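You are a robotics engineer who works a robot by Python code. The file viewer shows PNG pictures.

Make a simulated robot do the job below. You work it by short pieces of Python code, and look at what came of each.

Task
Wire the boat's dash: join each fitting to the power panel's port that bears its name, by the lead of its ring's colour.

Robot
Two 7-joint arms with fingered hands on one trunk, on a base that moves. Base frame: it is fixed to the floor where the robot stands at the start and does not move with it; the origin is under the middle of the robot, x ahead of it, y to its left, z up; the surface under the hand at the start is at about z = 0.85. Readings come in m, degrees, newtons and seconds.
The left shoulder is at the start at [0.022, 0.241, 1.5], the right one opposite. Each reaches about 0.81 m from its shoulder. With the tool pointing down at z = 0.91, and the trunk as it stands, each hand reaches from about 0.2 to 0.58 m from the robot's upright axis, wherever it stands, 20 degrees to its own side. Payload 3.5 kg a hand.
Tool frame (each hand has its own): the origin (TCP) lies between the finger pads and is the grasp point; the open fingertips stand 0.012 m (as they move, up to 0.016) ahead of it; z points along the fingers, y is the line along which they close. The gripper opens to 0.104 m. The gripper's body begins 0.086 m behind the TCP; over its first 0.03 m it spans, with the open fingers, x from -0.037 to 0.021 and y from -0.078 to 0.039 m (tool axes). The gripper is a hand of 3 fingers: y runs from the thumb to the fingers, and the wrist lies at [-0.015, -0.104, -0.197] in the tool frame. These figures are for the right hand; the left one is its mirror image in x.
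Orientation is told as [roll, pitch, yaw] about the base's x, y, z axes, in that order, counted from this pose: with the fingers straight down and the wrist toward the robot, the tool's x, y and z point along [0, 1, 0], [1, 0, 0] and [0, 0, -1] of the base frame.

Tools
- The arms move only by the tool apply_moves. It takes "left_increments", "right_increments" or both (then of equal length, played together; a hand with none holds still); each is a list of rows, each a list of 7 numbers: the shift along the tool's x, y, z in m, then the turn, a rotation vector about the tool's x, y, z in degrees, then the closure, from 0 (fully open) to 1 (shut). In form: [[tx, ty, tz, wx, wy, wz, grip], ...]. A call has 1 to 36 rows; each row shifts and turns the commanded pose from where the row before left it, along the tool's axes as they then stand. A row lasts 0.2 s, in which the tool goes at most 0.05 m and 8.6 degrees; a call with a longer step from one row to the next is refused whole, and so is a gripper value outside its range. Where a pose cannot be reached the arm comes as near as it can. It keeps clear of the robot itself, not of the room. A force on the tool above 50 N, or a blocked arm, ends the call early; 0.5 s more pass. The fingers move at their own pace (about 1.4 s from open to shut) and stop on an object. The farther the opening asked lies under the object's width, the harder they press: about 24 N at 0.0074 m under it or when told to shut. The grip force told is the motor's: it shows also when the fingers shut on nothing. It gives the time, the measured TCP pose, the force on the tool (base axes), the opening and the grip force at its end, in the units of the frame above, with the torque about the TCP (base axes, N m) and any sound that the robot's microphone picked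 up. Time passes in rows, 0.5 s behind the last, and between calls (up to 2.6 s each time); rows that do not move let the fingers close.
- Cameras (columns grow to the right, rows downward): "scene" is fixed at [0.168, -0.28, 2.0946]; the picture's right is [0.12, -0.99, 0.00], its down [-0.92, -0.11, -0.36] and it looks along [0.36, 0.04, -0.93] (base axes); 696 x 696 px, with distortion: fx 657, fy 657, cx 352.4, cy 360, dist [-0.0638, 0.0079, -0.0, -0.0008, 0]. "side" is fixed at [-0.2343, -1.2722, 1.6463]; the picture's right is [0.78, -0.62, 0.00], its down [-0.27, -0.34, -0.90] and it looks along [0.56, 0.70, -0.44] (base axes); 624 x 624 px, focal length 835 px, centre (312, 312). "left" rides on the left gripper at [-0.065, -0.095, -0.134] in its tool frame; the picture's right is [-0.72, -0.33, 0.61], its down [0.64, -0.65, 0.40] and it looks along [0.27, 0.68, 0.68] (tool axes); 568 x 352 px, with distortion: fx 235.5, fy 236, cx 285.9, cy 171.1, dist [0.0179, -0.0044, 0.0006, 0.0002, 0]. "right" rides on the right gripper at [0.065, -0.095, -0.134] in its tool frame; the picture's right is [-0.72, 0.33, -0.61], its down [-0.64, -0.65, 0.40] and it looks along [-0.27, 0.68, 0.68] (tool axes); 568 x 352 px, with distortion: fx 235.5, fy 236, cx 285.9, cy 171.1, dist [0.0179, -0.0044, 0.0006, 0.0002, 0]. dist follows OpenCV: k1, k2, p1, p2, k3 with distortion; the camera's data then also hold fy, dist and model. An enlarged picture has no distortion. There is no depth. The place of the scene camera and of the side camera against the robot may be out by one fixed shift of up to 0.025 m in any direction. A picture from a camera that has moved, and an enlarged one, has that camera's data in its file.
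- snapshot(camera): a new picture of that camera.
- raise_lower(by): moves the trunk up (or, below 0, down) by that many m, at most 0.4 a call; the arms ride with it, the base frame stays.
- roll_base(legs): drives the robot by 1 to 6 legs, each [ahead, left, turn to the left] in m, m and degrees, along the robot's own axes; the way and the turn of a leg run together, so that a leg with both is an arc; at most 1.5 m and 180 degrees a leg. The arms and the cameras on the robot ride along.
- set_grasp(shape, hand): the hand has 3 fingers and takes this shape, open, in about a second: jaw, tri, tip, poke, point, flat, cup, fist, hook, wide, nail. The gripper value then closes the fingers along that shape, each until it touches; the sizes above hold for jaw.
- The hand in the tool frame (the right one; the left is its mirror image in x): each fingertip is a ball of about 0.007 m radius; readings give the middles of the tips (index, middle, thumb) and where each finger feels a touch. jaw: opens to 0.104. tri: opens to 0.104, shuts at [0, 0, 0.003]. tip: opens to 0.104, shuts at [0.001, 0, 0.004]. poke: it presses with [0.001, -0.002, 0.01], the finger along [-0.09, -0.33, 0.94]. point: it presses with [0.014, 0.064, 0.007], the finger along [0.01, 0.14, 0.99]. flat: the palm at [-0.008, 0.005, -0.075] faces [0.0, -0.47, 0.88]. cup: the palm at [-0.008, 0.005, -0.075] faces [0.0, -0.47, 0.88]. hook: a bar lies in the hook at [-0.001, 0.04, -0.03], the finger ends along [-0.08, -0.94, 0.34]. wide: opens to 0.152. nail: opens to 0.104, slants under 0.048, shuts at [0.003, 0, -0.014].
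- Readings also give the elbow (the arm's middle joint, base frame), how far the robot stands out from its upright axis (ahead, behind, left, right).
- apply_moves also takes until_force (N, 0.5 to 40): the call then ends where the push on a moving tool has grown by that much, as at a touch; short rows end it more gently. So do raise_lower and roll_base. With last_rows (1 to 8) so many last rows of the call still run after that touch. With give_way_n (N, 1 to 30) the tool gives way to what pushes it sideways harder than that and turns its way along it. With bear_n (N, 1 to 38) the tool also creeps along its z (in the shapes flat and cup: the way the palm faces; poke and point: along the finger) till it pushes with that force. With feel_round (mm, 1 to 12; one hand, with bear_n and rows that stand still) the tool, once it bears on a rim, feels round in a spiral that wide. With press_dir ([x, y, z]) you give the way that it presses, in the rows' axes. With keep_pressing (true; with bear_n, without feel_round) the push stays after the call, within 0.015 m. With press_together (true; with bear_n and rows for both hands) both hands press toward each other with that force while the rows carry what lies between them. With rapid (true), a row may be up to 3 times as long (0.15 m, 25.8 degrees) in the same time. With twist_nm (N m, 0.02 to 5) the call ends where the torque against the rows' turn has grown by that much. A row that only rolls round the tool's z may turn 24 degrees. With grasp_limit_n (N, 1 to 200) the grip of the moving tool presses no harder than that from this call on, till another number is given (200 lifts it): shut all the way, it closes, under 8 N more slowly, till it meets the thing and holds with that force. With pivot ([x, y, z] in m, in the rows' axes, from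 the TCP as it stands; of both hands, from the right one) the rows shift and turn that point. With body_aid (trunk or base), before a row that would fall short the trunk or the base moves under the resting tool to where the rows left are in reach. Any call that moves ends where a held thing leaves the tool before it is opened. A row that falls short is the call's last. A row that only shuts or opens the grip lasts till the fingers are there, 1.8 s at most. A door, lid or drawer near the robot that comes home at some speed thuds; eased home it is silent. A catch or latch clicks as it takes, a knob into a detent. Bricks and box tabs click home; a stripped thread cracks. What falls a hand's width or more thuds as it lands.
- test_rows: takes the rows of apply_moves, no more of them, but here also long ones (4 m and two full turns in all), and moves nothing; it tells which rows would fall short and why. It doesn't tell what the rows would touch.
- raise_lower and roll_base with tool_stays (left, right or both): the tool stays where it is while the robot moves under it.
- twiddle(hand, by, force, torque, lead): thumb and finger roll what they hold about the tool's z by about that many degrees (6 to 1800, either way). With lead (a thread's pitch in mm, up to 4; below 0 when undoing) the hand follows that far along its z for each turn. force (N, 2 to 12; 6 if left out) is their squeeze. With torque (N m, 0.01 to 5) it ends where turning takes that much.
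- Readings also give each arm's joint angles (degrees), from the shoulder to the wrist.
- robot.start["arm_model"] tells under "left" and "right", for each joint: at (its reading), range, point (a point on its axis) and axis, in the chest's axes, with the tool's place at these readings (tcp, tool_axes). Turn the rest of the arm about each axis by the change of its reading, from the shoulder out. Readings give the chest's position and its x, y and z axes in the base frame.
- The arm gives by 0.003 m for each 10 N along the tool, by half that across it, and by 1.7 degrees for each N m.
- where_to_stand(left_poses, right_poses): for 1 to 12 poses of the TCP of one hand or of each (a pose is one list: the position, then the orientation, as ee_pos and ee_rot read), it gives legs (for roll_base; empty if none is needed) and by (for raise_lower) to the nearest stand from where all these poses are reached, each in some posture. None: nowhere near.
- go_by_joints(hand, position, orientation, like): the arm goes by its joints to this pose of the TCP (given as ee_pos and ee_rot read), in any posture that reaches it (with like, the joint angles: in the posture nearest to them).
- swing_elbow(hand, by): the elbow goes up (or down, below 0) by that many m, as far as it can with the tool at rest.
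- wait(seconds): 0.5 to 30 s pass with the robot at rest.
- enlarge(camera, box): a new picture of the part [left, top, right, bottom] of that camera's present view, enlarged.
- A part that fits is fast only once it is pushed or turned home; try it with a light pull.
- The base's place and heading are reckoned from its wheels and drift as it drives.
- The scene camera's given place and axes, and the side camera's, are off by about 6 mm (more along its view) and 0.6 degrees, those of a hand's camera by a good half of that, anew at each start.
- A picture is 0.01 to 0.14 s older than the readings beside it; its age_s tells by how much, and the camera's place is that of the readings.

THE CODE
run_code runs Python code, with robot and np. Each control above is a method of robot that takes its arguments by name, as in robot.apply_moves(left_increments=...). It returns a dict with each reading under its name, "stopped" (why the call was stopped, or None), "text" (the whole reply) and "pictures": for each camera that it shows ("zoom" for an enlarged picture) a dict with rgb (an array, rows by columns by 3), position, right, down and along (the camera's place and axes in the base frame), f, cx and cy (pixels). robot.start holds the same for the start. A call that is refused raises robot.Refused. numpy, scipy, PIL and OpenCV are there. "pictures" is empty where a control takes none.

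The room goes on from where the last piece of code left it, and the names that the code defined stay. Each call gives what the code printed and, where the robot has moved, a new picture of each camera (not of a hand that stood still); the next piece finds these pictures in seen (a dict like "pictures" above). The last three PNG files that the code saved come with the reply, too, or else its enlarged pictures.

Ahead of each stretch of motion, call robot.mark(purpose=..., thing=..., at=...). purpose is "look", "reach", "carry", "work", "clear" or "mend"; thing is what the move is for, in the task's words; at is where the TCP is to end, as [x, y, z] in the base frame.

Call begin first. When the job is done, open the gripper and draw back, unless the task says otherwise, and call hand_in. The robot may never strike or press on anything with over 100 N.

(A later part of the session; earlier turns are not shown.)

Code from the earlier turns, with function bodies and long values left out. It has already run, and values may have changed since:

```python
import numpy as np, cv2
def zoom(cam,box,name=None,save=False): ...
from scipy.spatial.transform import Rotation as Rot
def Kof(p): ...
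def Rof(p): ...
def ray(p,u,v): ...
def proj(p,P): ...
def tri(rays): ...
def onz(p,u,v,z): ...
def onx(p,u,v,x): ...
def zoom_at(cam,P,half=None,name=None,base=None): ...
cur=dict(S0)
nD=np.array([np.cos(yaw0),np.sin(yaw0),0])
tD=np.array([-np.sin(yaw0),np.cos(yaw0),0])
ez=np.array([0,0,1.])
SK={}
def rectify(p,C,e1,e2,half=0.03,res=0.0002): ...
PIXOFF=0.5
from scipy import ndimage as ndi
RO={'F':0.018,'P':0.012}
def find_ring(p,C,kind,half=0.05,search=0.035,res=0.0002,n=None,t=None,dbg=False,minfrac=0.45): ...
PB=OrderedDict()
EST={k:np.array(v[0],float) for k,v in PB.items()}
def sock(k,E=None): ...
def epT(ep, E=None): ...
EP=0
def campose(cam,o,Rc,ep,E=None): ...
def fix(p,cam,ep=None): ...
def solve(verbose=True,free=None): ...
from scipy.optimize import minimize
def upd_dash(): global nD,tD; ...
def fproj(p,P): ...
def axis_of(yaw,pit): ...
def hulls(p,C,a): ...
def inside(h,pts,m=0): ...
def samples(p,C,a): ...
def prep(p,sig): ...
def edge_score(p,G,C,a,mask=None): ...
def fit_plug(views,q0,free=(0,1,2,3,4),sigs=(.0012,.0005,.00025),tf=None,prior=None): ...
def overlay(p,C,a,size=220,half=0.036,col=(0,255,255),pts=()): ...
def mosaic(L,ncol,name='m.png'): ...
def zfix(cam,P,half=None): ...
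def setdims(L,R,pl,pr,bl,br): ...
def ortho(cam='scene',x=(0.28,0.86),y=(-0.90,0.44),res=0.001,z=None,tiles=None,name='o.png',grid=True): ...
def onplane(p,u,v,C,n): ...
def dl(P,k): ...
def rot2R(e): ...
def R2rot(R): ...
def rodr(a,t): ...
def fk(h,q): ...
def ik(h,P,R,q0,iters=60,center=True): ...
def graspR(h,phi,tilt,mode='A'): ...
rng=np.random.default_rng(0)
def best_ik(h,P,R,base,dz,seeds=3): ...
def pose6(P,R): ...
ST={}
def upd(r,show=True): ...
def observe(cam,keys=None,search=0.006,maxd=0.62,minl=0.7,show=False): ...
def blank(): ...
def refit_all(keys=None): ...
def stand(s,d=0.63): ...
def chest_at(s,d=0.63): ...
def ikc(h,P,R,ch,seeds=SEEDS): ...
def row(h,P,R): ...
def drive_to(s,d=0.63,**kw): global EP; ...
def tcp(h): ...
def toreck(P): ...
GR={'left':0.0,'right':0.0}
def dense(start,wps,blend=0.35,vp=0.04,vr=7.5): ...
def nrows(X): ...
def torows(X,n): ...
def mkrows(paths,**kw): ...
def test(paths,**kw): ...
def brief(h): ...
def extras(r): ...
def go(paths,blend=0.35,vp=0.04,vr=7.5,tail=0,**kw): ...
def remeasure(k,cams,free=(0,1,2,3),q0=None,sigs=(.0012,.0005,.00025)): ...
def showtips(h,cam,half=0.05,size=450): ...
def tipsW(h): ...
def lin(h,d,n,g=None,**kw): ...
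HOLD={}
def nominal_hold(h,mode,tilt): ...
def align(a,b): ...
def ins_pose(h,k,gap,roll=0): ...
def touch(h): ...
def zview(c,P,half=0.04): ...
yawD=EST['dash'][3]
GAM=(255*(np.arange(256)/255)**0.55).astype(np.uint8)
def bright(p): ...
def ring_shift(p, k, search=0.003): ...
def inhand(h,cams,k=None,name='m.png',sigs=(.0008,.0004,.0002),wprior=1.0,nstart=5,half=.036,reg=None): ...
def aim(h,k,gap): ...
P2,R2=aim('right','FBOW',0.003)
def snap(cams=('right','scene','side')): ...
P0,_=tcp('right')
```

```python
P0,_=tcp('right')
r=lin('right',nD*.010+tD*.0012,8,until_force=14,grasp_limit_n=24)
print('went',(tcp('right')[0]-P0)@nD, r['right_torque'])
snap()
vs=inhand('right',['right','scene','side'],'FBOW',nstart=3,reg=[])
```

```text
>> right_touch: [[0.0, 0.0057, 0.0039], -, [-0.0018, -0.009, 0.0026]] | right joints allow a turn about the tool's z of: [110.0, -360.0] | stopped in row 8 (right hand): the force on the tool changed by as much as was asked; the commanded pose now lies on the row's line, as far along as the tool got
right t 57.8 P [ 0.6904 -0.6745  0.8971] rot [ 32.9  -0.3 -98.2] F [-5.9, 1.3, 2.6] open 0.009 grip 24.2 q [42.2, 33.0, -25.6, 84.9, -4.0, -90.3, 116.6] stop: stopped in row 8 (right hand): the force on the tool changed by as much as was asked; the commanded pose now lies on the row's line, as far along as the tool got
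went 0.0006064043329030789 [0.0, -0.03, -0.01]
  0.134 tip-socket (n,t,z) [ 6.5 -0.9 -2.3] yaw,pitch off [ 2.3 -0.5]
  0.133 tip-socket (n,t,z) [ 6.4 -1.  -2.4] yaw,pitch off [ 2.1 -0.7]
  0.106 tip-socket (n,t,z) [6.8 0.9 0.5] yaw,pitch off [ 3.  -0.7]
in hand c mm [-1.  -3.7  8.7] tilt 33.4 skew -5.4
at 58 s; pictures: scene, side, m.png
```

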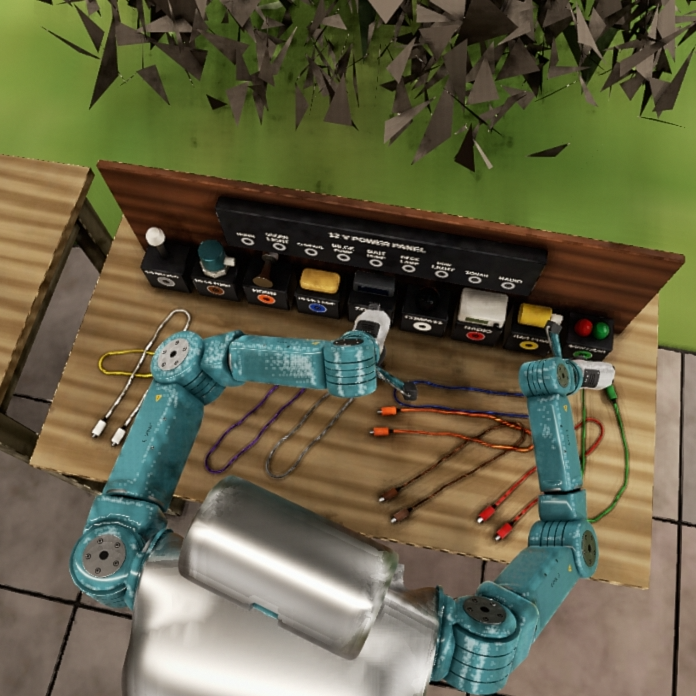

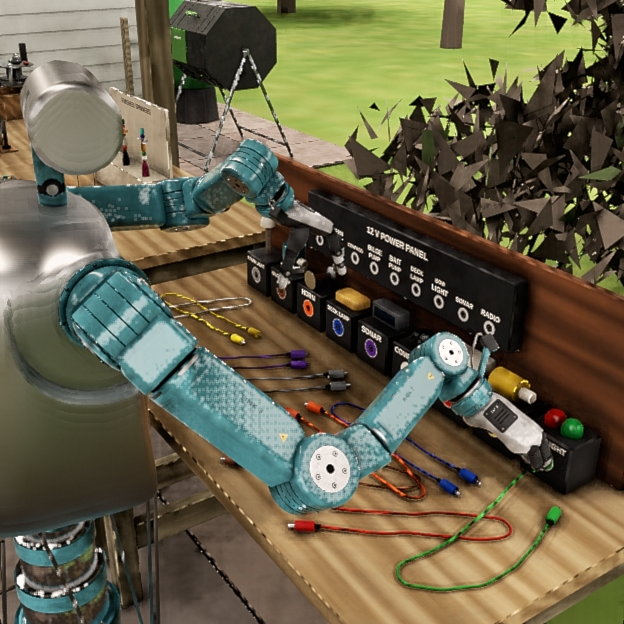

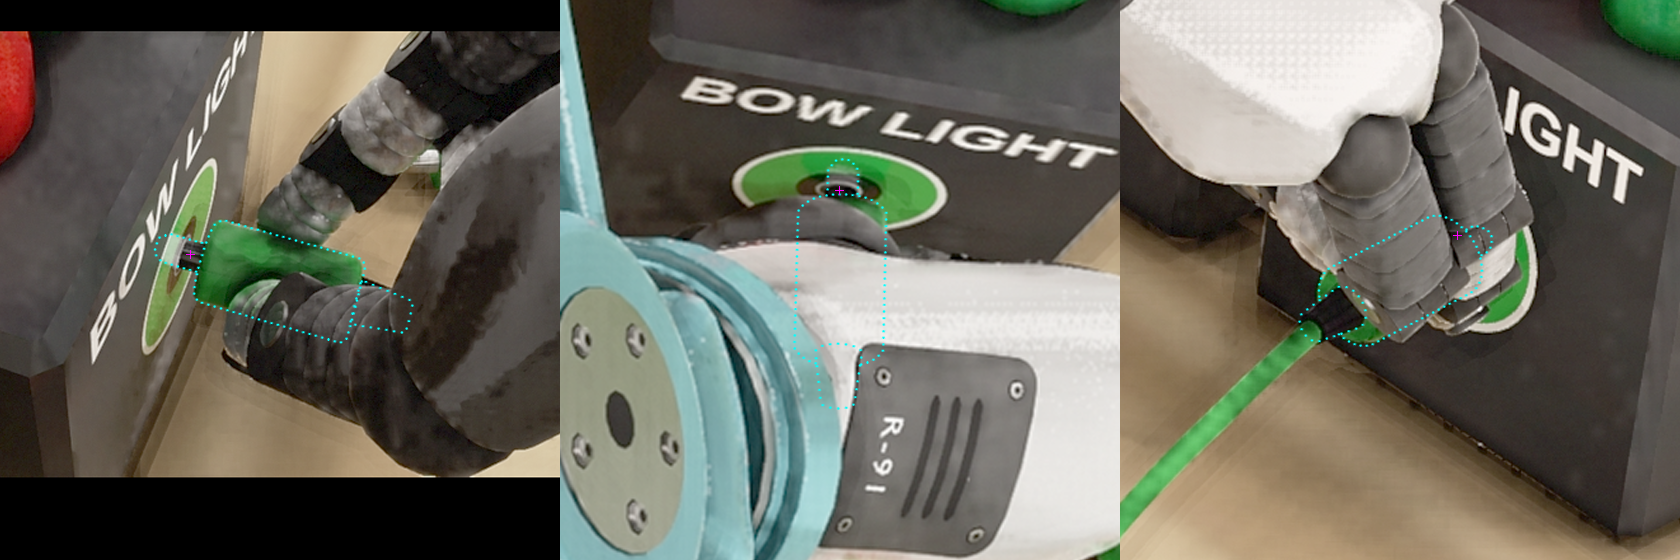

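```python
vs=inhand('right',['right','scene','side'],'FBOW',nstart=3,reg=['right'])
p=bright(zview('right',SK['FBOW']-nD*.008,.02)); q=bright(zview('scene',SK['FBOW'],.02))
mosaic([overlay(p,SK['FBOW'],None,size=600,half=.022),overlay(q,SK['FBOW'],None,size=600,half=.022)],2,'h.png')
```

```text
reg right [-1.5 -0.4  0.3] 0.36
  0.132 tip-socket (n,t,z) [ 5.1 -0.1 -0.2] yaw,pitch off [4.8 1.2]
  0.132 tip-socket (n,t,z) [ 5.1 -1.2 -1.3] yaw,pitch off [2.5 0.3]
  0.125 tip-socket (n,t,z) [ 5.3 -1.4 -1.3] yaw,pitch off [1.6 0.9]
in hand c mm [-1.4 -3.4  6.7] tilt 31.7 skew -7.9
at 58 s; pictures: m.png, h.png
```

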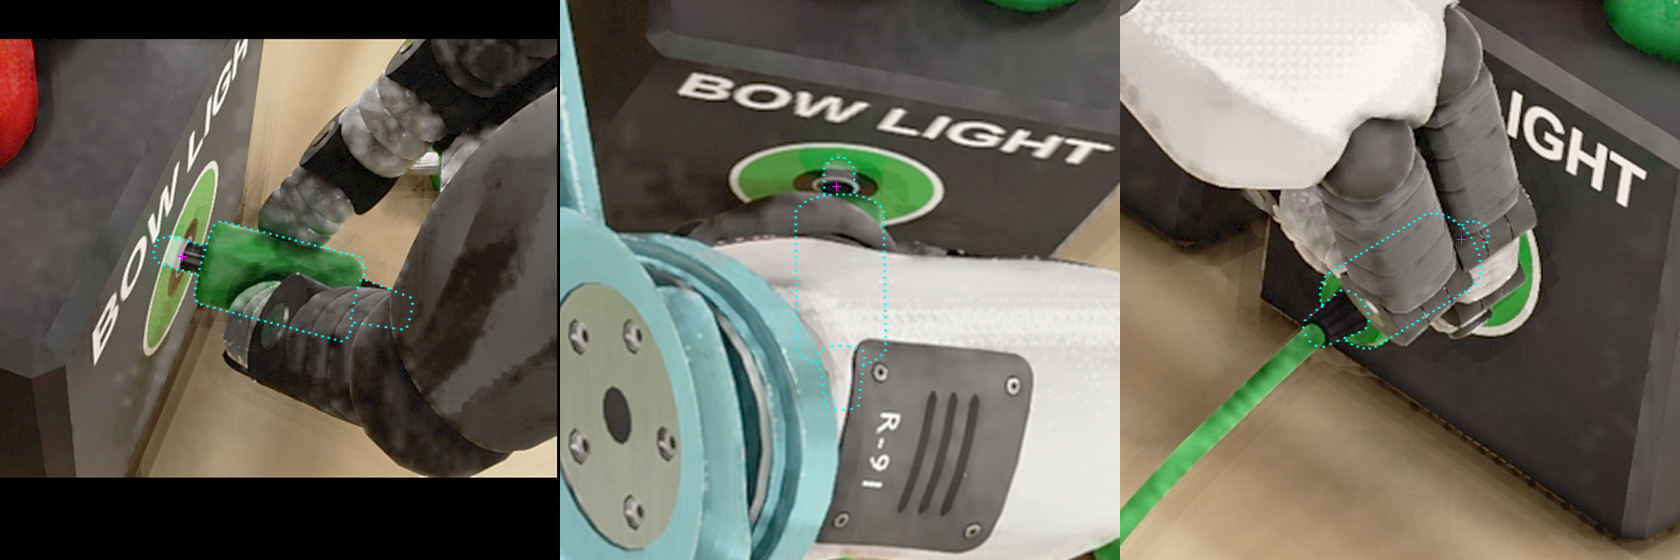

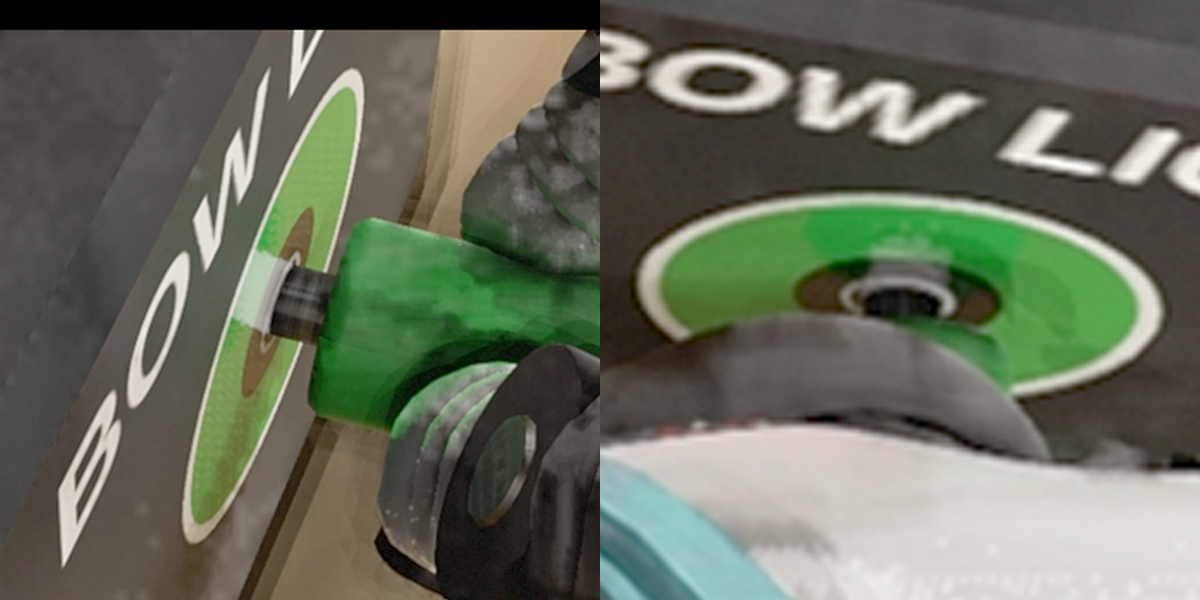

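```python
def still(h,n=3):
    r=upd(robot.apply_moves(**{h+'_increments':[[0,0,0,0,0,0,GR[h]]]*n}),False); return np.array(r[h+'_mean force'])
def lint(h,d,n,tail=3,**kw):
    P,R=tcp(h); g=GR[h]
    rows=[[*map(float,R.T@np.array(d)/n),0,0,0,g]]*n+[[0,0,0,0,0,0,g]]*tail
    r=upd(robot.apply_moves(**{h+'_increments':rows},**kw),False); extras(r); brief(h); return r
r=lint('right',-nD*.0055,4)
snap()
vs=inhand('right',['right','scene','side'],'FBOW',nstart=3,reg=['right'])
```

```text
>> left_mean force: [-0.15, 0.1, -0.24] | right_mean force: [1.67, -1.29, 0.81] | right_touch: [[0.0017, 0.0054, 0.0038], -, [-0.0013, -0.0094, 0.0031]] | right joints allow a turn about the tool's z of: [110.0, -360.0]
right t 59.5 P [ 0.6896 -0.6727  0.8973] rot [ 33.3  -0.2 -97.8] F [3.3, -0.6, 1.1] open 0.0089 grip 23.6 q [41.1, 33.5, -25.2, 86.5, -3.9, -90.1, 116.9] stop: None
 reg right [-0.8  1.  -1.1] 0.38
  0.151 tip-socket (n,t,z) [4.7 0.2 0.5] yaw,pitch off [2.4 4.4]
  0.147 tip-socket (n,t,z) [4.6 0.8 1.5] yaw,pitch off [3.2 5.9]
  0.142 tip-socket (n,t,z) [4.5 1.1 2. ] yaw,pitch off [3.5 6.4]
in hand c mm [-1.5 -3.   7.7] tilt 28.9 skew -5.1
at 60 s; pictures: scene, side, m.png
```

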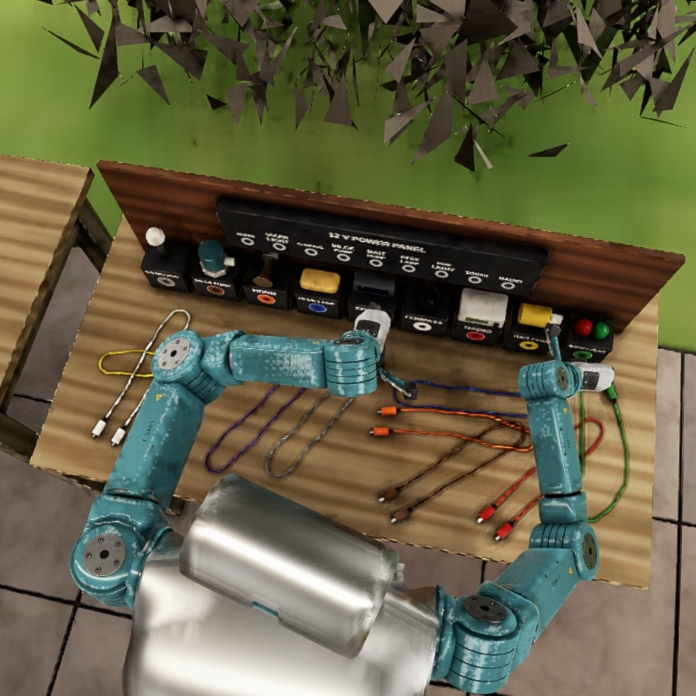

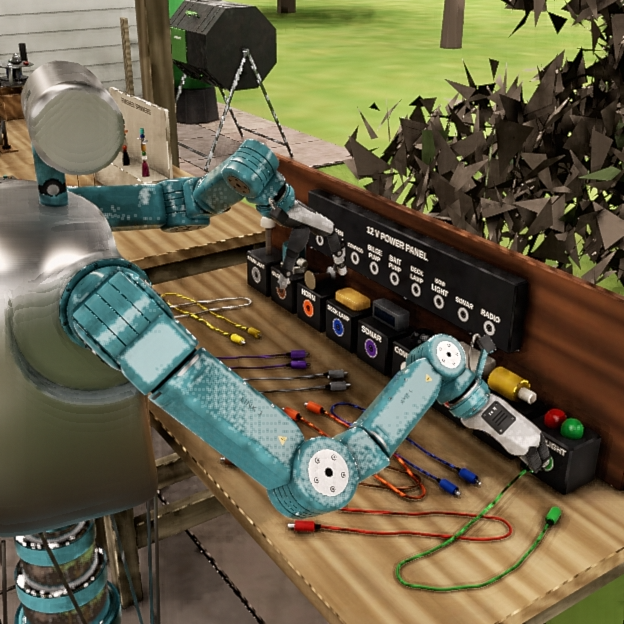

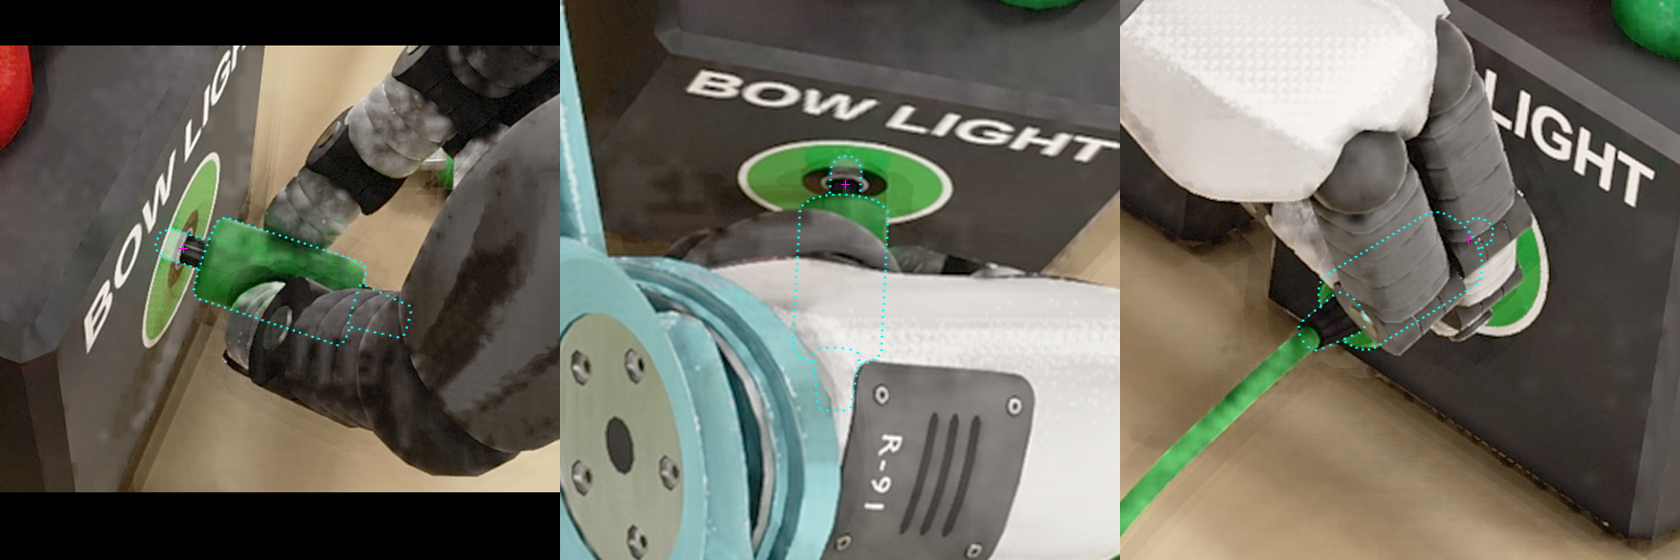

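```python
P0,R=tcp('right'); pd=[float(x) for x in R.T@nD]
r=upd(robot.apply_moves(right_increments=[[0,0,0,0,0,0,1.0]]*3,bear_n=25,feel_round=2,press_dir=pd),False);extras(r);brief('right')
print('went',(tcp('right')[0]-P0)@nD,r['chest position'],r['robot x, y, heading'])
snap()
vs=inhand('right',['right','scene','side'],'FBOW',nstart=3,reg=['right'])
```

```text
>> left_mean force: [0.04, -0.03, 0.1] | right_mean force: [-8.64, 1.03, 3.05] | right joints allow a turn about the tool's z of: [60.0, -100.0] | the right tool went since the first touch: [0.0114, -0.0001, 0.0091] | stopped in row 3 (right hand): it sank and bears again, or is held from two sides; the commanded pose is now the measured one
right t 66.0 P [ 0.7017 -0.6733  0.906 ] rot [ 25.1   2.1 -97.4] F [-1.8, 1.0, 2.5] open 0.0001 grip 6.3 q [49.4, 30.5, -24.9, 77.1, 0.3, -94.0, 108.0] stop: stopped in row 3 (right hand): it sank and bears again, or is held from two sides; the commanded pose is now the measured one
went 0.012106517042236765 [0.1681, -0.1912, 1.2033] [0.1201, -0.1888, -5.0]
 reg right [ 0.3 -2.1  1.8] 0.02
  0.079 tip-socket (n,t,z) [17.1 -1.   9. ] yaw,pitch off [3.9 2.7]
  0.066 tip-socket (n,t,z) [15.5 -1.8  7.7] yaw,pitch off [-2.9  1. ]
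  0.064 tip-socket (n,t,z) [15.4 -2.   8.3] yaw,pitch off [ 1.  -0.4]
in hand c mm [ 0.3 -0.4  7.6] tilt 22.6 skew -6.3
at 67 s; pictures: scene, right, side, m.png
```

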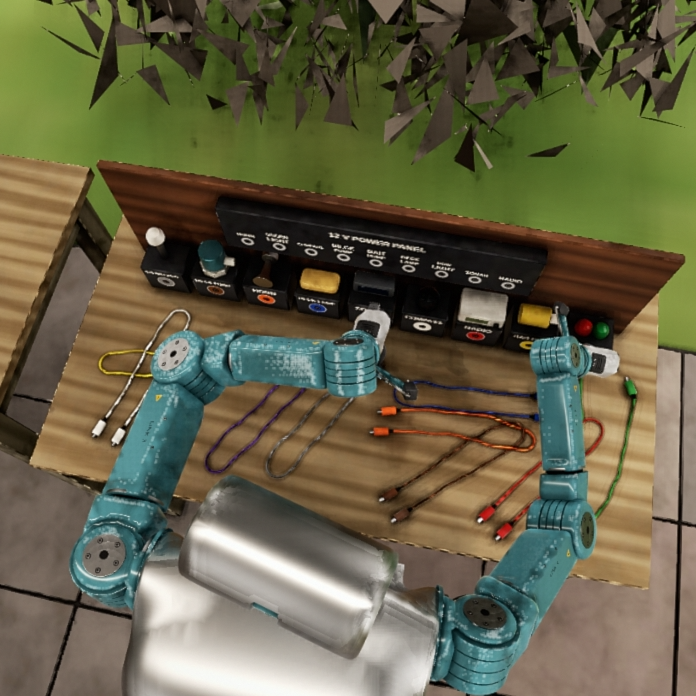

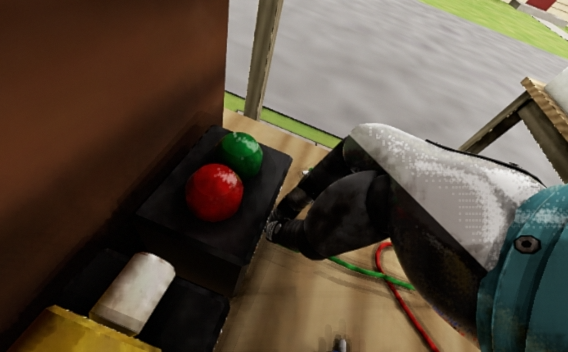

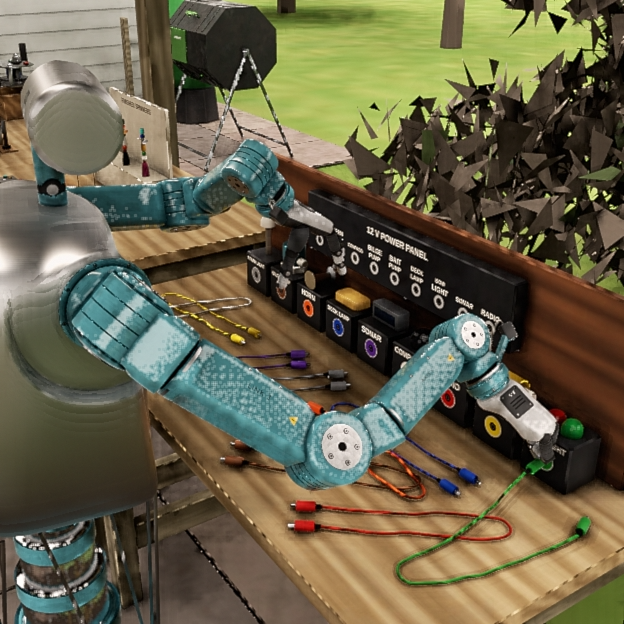

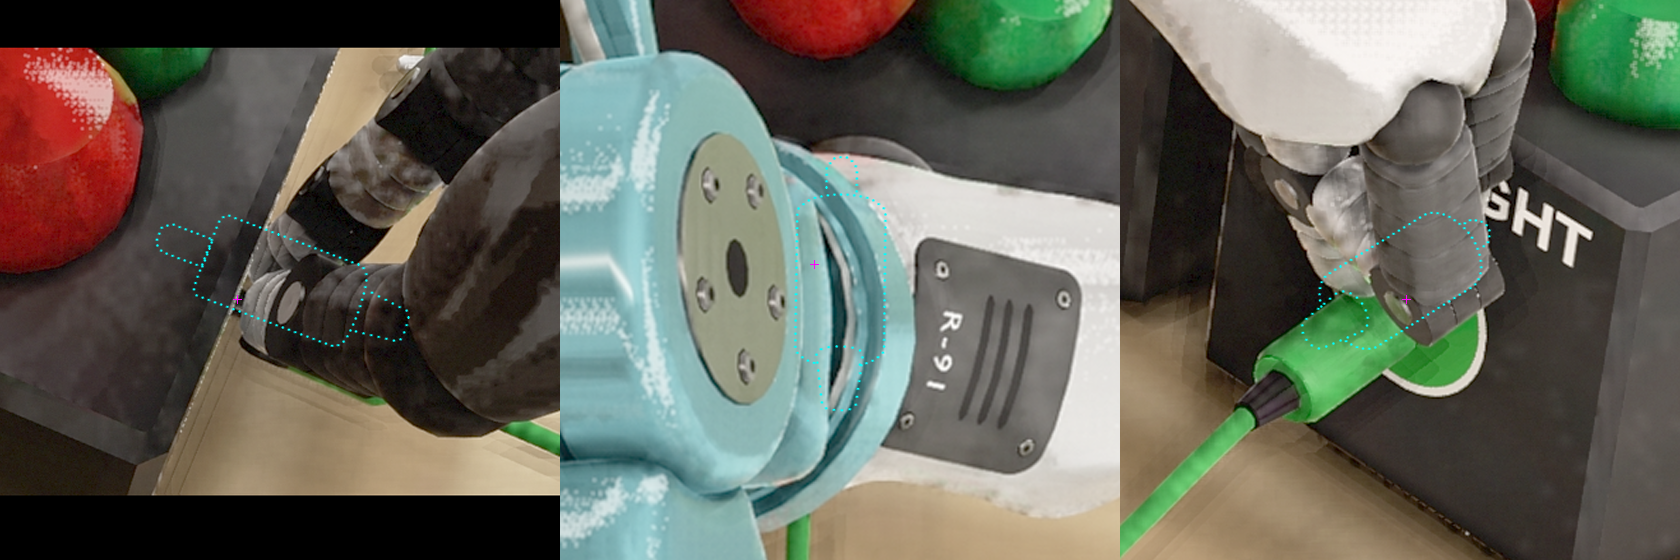

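```python
P,R=tcp('right'); R2=graspR('right',yawD,35,'B'); P2=P-nD*.045+ez*.035
robot.mark(purpose='clear',thing='green plug',at=toreck(P2))
go({'right':[(P-nD*.012+ez*.012,R,1.),(P2,R2,.70)]},vp=.02,vr=5,tail=1)
snap()
def seated(k,cams,name='m.png',size=500):
    C=SK[k]-nD*.017; vs=[]
    for c in cams:
        v=zview(c,C+nD*.01)
        if c in('left','right'):
            v,sh,s=ring_shift(v,k,.003); print(' reg',c,np.round(sh*1000,1),round(s,2))
        vs.append(bright(v))
    res=[]
    for dpt in (0.004,0.0065,0.009):
        q0=np.r_[SK[k]-nD*(.023-dpt),yawD,0]
        def prior(q):
            d=q[:3]+axis_of(*q[3:])*.018-SK[k]; return .004*((d@tD/.001)**2+(d[2]/.001)**2+((q[3]-yawD)/.08)**2+(q[4]/.08)**2)
        res.append(fit_plug(vs,q0,prior=prior,sigs=(.0008,.0004,.0002))[::-1])
    res.sort(key=lambda t:-t[0])
    for s,q in res:
        d=q[:3]+axis_of(*q[3:])*.023-SK[k]; print(k,'  %.3f'%s,'tip-socket (n,t,z)',np.round(np.array([d@nD,d@tD,d[2]])*1000,1),'yaw,pitch off',np.round(np.degrees([q[3]-yawD,q[4]]),1))
    q=res[0][1]; out=[overlay(v,q[:3],axis_of(*q[3:]),size=size,half=.04) for v in vs]
    if name: mosaic(out,len(vs),name)
    return q,out
_=seated('FBOW',['right','scene','side'])
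```

```text
>> right joints allow a turn about the tool's z of: [150.0, -110.0]
right t 68.4 P [ 0.6596 -0.6705  0.9398] rot [ 35.    0.2 -95.4] F [-0.6, -0.2, 0.2] open 0.0293 grip 0.0 q [36.3, 37.8, -19.4, 100.7, -0.9, -96.0, 113.3] stop: None
   err mm [ 2.7 -1.2 -1.2] deg [ 0.2  -0.02 -0.33] 6 rows
 reg right [-0.5 -0.1 -0. ] 0.49
FBOW   0.298 tip-socket (n,t,z) [3.4 0.2 0.2] yaw,pitch off [3.3 7. ]
FBOW   0.213 tip-socket (n,t,z) [9.4 0.2 0. ] yaw,pitch off [ 0.3 -0.3]
FBOW   0.213 tip-socket (n,t,z) [ 9.5  0.1 -0.1] yaw,pitch off [ 0.1 -0.4]
at 68 s; pictures: scene, right, side, m.png
```

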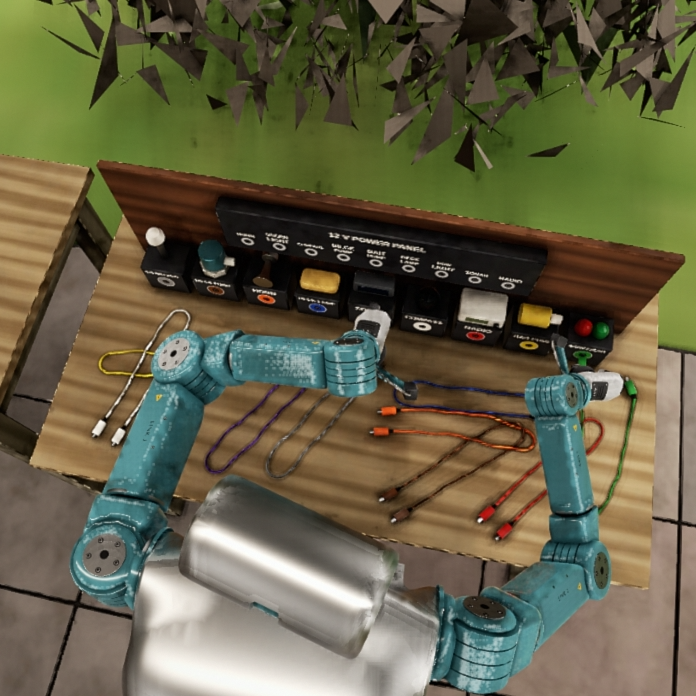

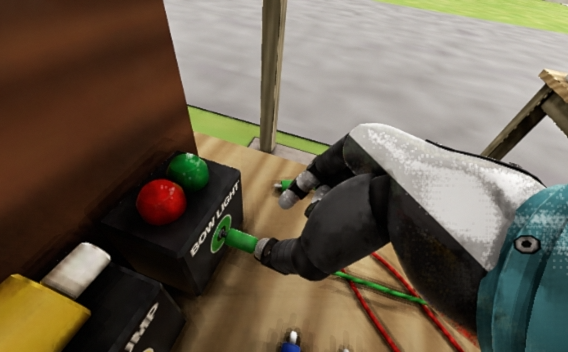

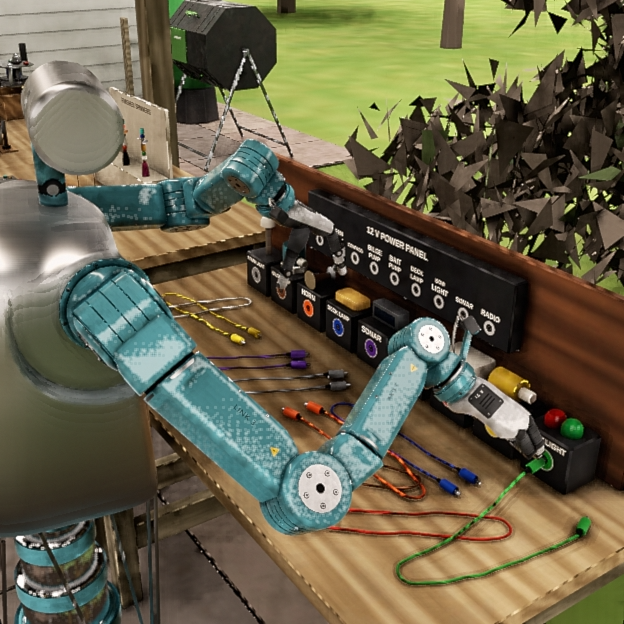

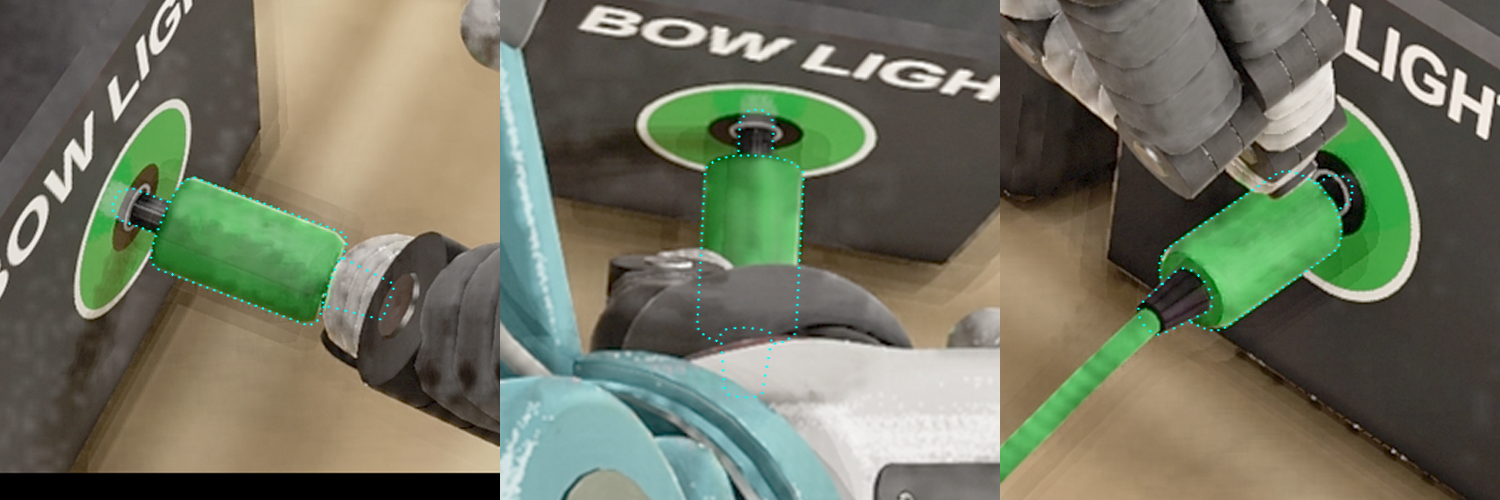

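```python
S_=[([39.3,33.9,-23.9,89.0,-4.1,-90.9,116.6],[0.6814,-0.6712,0.8956],[33.4,0,-97.7],[0,0,0]),
([41.4,33.7,-25.5,86.1,-3.7,-90.0,117.1],[0.6898,-0.6744,0.8965],[33.2,-.2,-97.9],[-3.1,-.2,.5]),
([42.2,33.0,-25.6,84.9,-4.0,-90.3,116.6],[0.6904,-0.6745,0.8971],[32.9,-.3,-98.2],[-5.9,1.3,2.6]),
([41.1,33.5,-25.2,86.5,-3.9,-90.1,116.9],[0.6896,-0.6727,0.8973],[33.3,-.2,-97.8],[1.7,-1.3,.8]),
([49.4,30.5,-24.9,77.1,0.3,-94.0,108.0],[0.7017,-0.6733,0.906],[25.1,2.1,-97.4],[-1.8,1,2.5]),
([36.3,37.8,-19.4,100.7,-0.9,-96.0,113.3],[0.6596,-0.6705,0.9398],[35,.2,-95.4],[0,0,0])]
Rc=np.array(ST['chest axes']).T; cc=np.array(ST['chest position']); Re,te=epT(EP)
for q,P,e,F in S_:
    p,r,_,_=fk('right',q); p=Re@(cc+Rc@p)+te; r=Re@Rc@r
    print(np.round((np.array(P)-p)*1000,1),np.round(np.degrees(Rot.from_matrix(rot2R(e)@r.T).as_rotvec()),2),F)
```

```text
[-0.6  0.9 -1.7] [0.02 0.05 0.05] [0, 0, 0]
[-0.5  0.3 -0.3] [-0.    0.11  0.11] [-3.1, -0.2, 0.5]
[-2.2 -0.3  0.9] [-0.06 -0.17  0.09] [-5.9, 1.3, 2.6]
[-0.2  0.1  0.6] [-0.08  0.05  0.04] [1.7, -1.3, 0.8]
[-0.9  0.8  1.2] [-0.1  -0.13  0.05] [-1.8, 1, 2.5]
[-0.1 -0.1 -0.4] [-0.06  0.06  0.  ] [0, 0, 0]
at 68 s; pictures: none, as the robot has not moved
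```

```python
def tcp_fk(h):
    Rc=np.array(ST['chest axes']).T; cc=np.array(ST['chest position']); Re,te=epT(EP)
    p,r,_,_=fk(h,ST[h+'_joint angles']); return Re@(cc+Rc@p)+te,Re@Rc@r
qg,_=seated('FBOW',['right','scene','side'],name=None)
C=qg[:3]; R=graspR('right',yawD,40,'B'); ct=np.array([0,-.003,.003])
G=C-R@ct
robot.mark(purpose='mend',thing='green plug in bow light',at=toreck(G))
go({'right':[(G+ez*.02-nD*.006,R,.70),(G,R,.70)]},vp=.015,vr=5,tail=1)
snap()
mosaic([showtips('right',c,.04,500) for c in['right','side']],2,'h.png')
```

```text
reg right [-0.5 -0.1 -0. ] 0.49
FBOW   0.297 tip-socket (n,t,z) [3.4 0.1 0.2] yaw,pitch off [3.2 7. ]
FBOW   0.213 tip-socket (n,t,z) [ 9.4  0.  -0. ] yaw,pitch off [-0.1 -0.3]
FBOW   0.213 tip-socket (n,t,z) [9.4 0.  0. ] yaw,pitch off [-0.2 -0.2]
  >> right joints allow a turn about the tool's z of: [150.0, -360.0]
right t 70.3 P [ 0.687  -0.6731  0.8893] rot [ 39.9  -0.2 -95. ] F [1.3, -0.4, 0.8] open 0.0294 grip 0.1 q [34.5, 34.7, -22.3, 90.6, -6.6, -82.1, 120.1] stop: None
   err mm [-2.6  0.2 -1.7] deg [-0.19  0.12  0.07] 7 rows
at 70 s; pictures: scene, right, side, h.png
```

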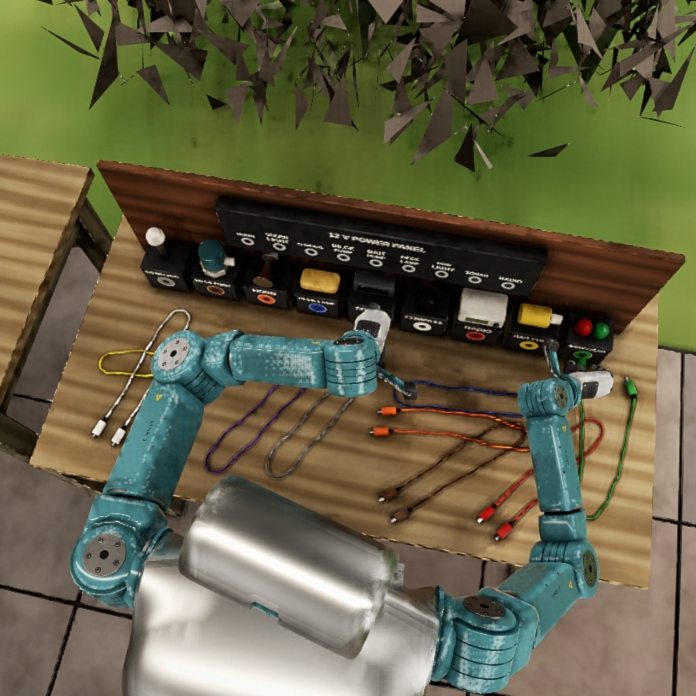

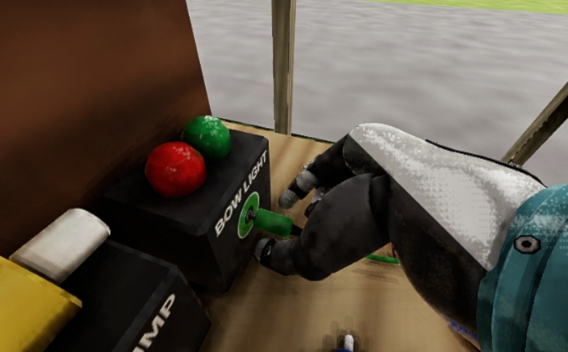

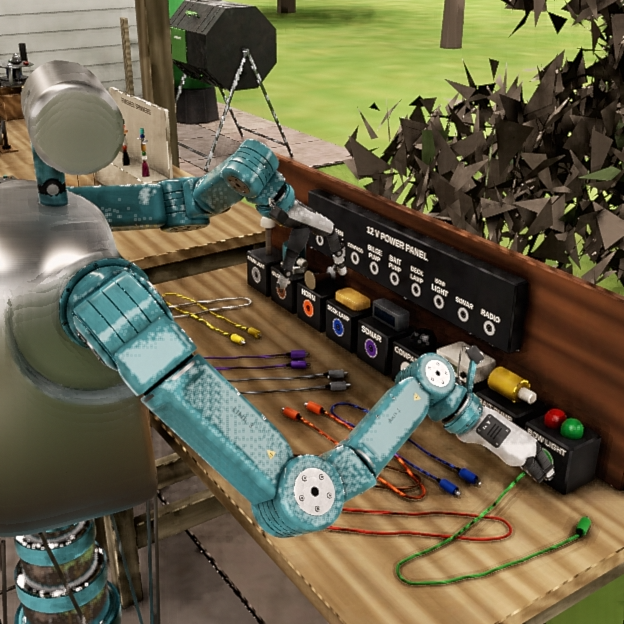

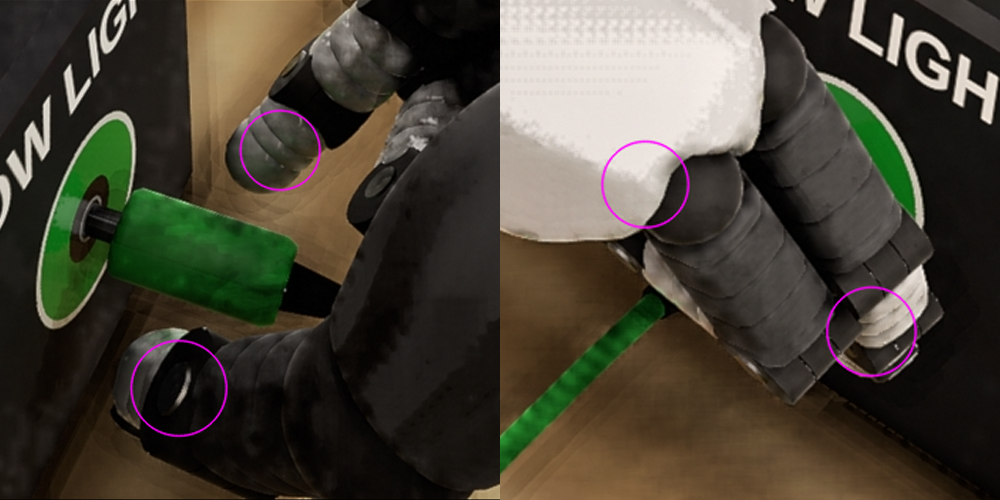

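```python
print(tcp('right')[0],tcp_fk('right')[0],G)
P,R=tcp('right'); d=R.T@(nD*.0012+ez*.0008)
r=upd(robot.apply_moves(right_increments=[[*map(float,d),0,0,0,.75],[0,0,0,0,0,0,1.],[0,0,0,0,0,0,1.],[0,0,0,0,0,0,1.],[0,0,0,0,0,0,1.]],grasp_limit_n=24),False);GR['right']=1.
extras(r);brief('right');print(tcp_fk('right')[0])
snap()
HOLD['right']=nominal_hold('right','B',40); P,R=tcp('right'); HOLD['right']['c']=R.T@(qg[:3]-P); HOLD['right']['a']=R.T@axis_of(*qg[3:])
vs=inhand('right',['right','scene','side'],'FBOW',nstart=4,reg=['right'])
```

```text
[ 0.687  -0.6731  0.8893] [ 0.6886 -0.6733  0.89  ] [ 0.6896 -0.6733  0.891 ]
  >> left_mean force: [0.19, -0.02, 0.03] | right_mean force: [-0.04, 0.28, 0.02] | right_touch: [[0.0004, 0.0045, 0.0036], -, [0.001, -0.0093, 0.002]] | right joints allow a turn about the tool's z of: [150.0, -360.0]
right t 72.6 P [ 0.6896 -0.6734  0.8909] rot [ 39.9  -0.2 -95. ] F [-0.4, 1.6, -0.2] open 0.0078 grip 24.6 q [34.8, 34.5, -22.4, 90.2, -6.7, -82.0, 120.0] stop: None
[ 0.6901 -0.6731  0.89  ]
 reg right [ 0.   0.8 -0.8] 0.48
  0.161 tip-socket (n,t,z) [3.3 0.7 1.3] yaw,pitch off [4.4 6.4]
  0.161 tip-socket (n,t,z) [3.2 0.7 1.3] yaw,pitch off [4.4 6.3]
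  0.158 tip-socket (n,t,z) [3.3 0.4 0.6] yaw,pitch off [4.2 5.9]
in hand c mm [ 0.8 -3.2  1.9] tilt 33.5 skew -4.3
at 73 s; pictures: scene, right, side, m.png
```

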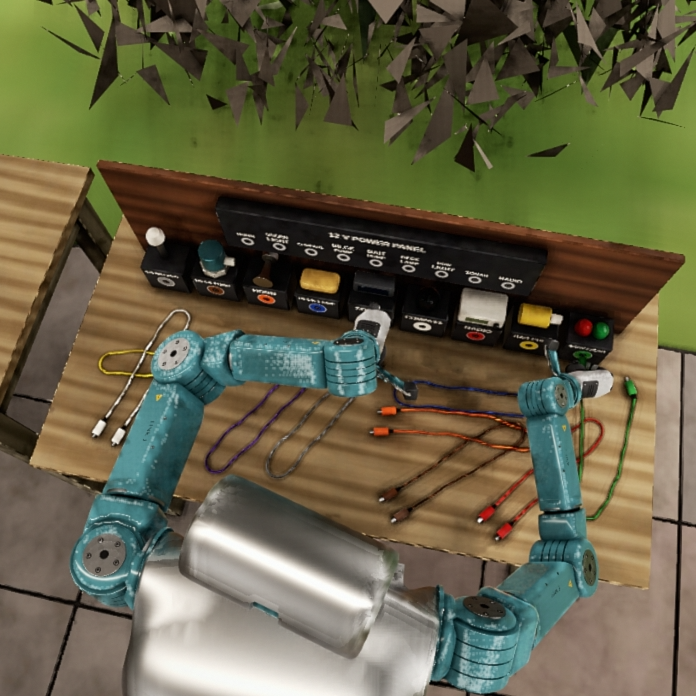

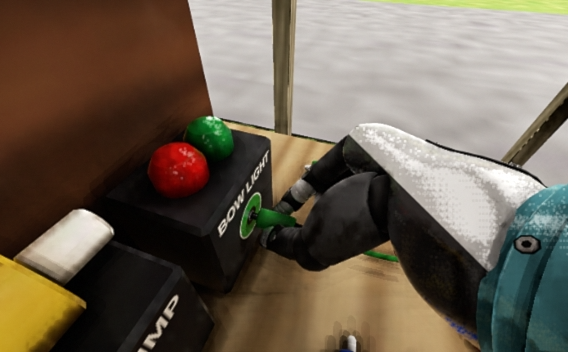

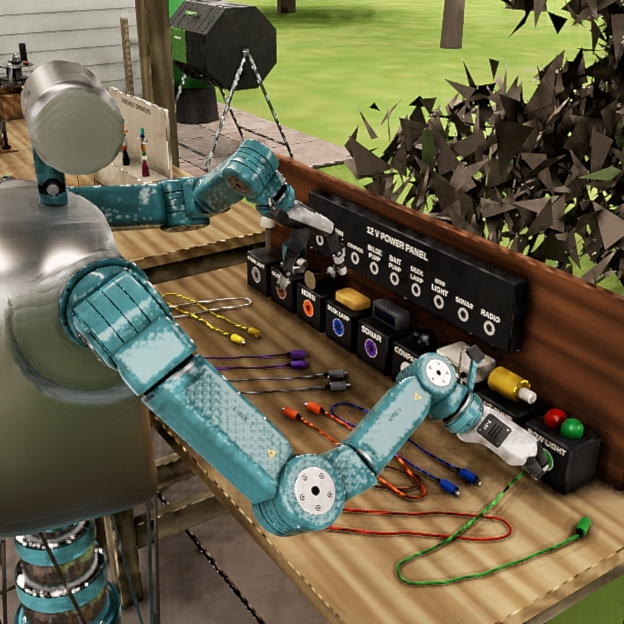

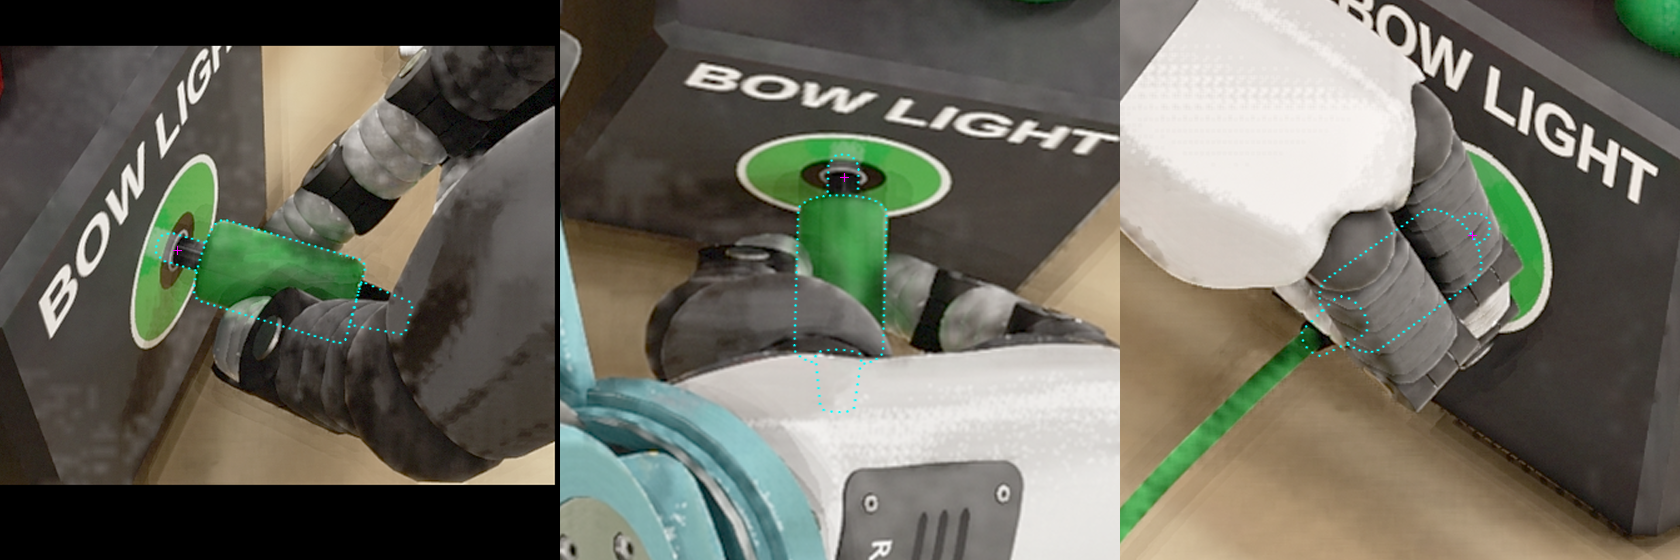

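```python
def fvec(r,h):
    F=np.array(r[h+'_mean force']); return np.round([F@nD,F@tD,F[2]],2)
P,R=tcp('right');H=HOLD['right']; a=R@H['a']; M=P+R@H['c']+a*0.020
dR=align(a,nD); P2=M+dR@(P-M)+nD*.001; R2=dR@R
r=go({'right':[(P2,R2,1.)]},vp=.005,vr=2,tail=3);print('F n,t,z',fvec(r,'right'))
snap()
vs=inhand('right',['right','scene','side'],'FBOW',nstart=3,reg=['right'])
```

```text
>> left_mean force: [-0.13, 0.01, 0.31] | right_mean force: [-2.51, 0.15, -1.21] | right_touch: [[0.0014, 0.0046, 0.0028], -, [0.0008, -0.0084, 0.0021]] | right joints allow a turn about the tool's z of: [110.0, -360.0]
right t 74.5 P [ 0.6896 -0.6717  0.8931] rot [ 33.8  -0.4 -99.3] F [-2.4, -0.1, -0.9] open 0.0077 grip 23.8 q [40.5, 31.3, -23.7, 85.7, -6.9, -90.4, 117.0] stop: None
   err mm [-0.8  0.1 -0.2] deg [-0.01 -0.27  0.02] 9 rows
F n,t,z [-2.51 -0.07 -1.21]
 reg right [-1.7  0.8 -0.9] 0.4
  0.158 tip-socket (n,t,z) [3.4 0.9 1.7] yaw,pitch off [1.1 0.1]
  0.157 tip-socket (n,t,z) [3.4 0.9 1.8] yaw,pitch off [1.  0.1]
  0.152 tip-socket (n,t,z) [3.6 0.2 0.4] yaw,pitch off [1.8 0.2]
in hand c mm [ 1.4 -3.1  1.1] tilt 33.7 skew -5.4
at 75 s; pictures: scene, right, side, m.png
```

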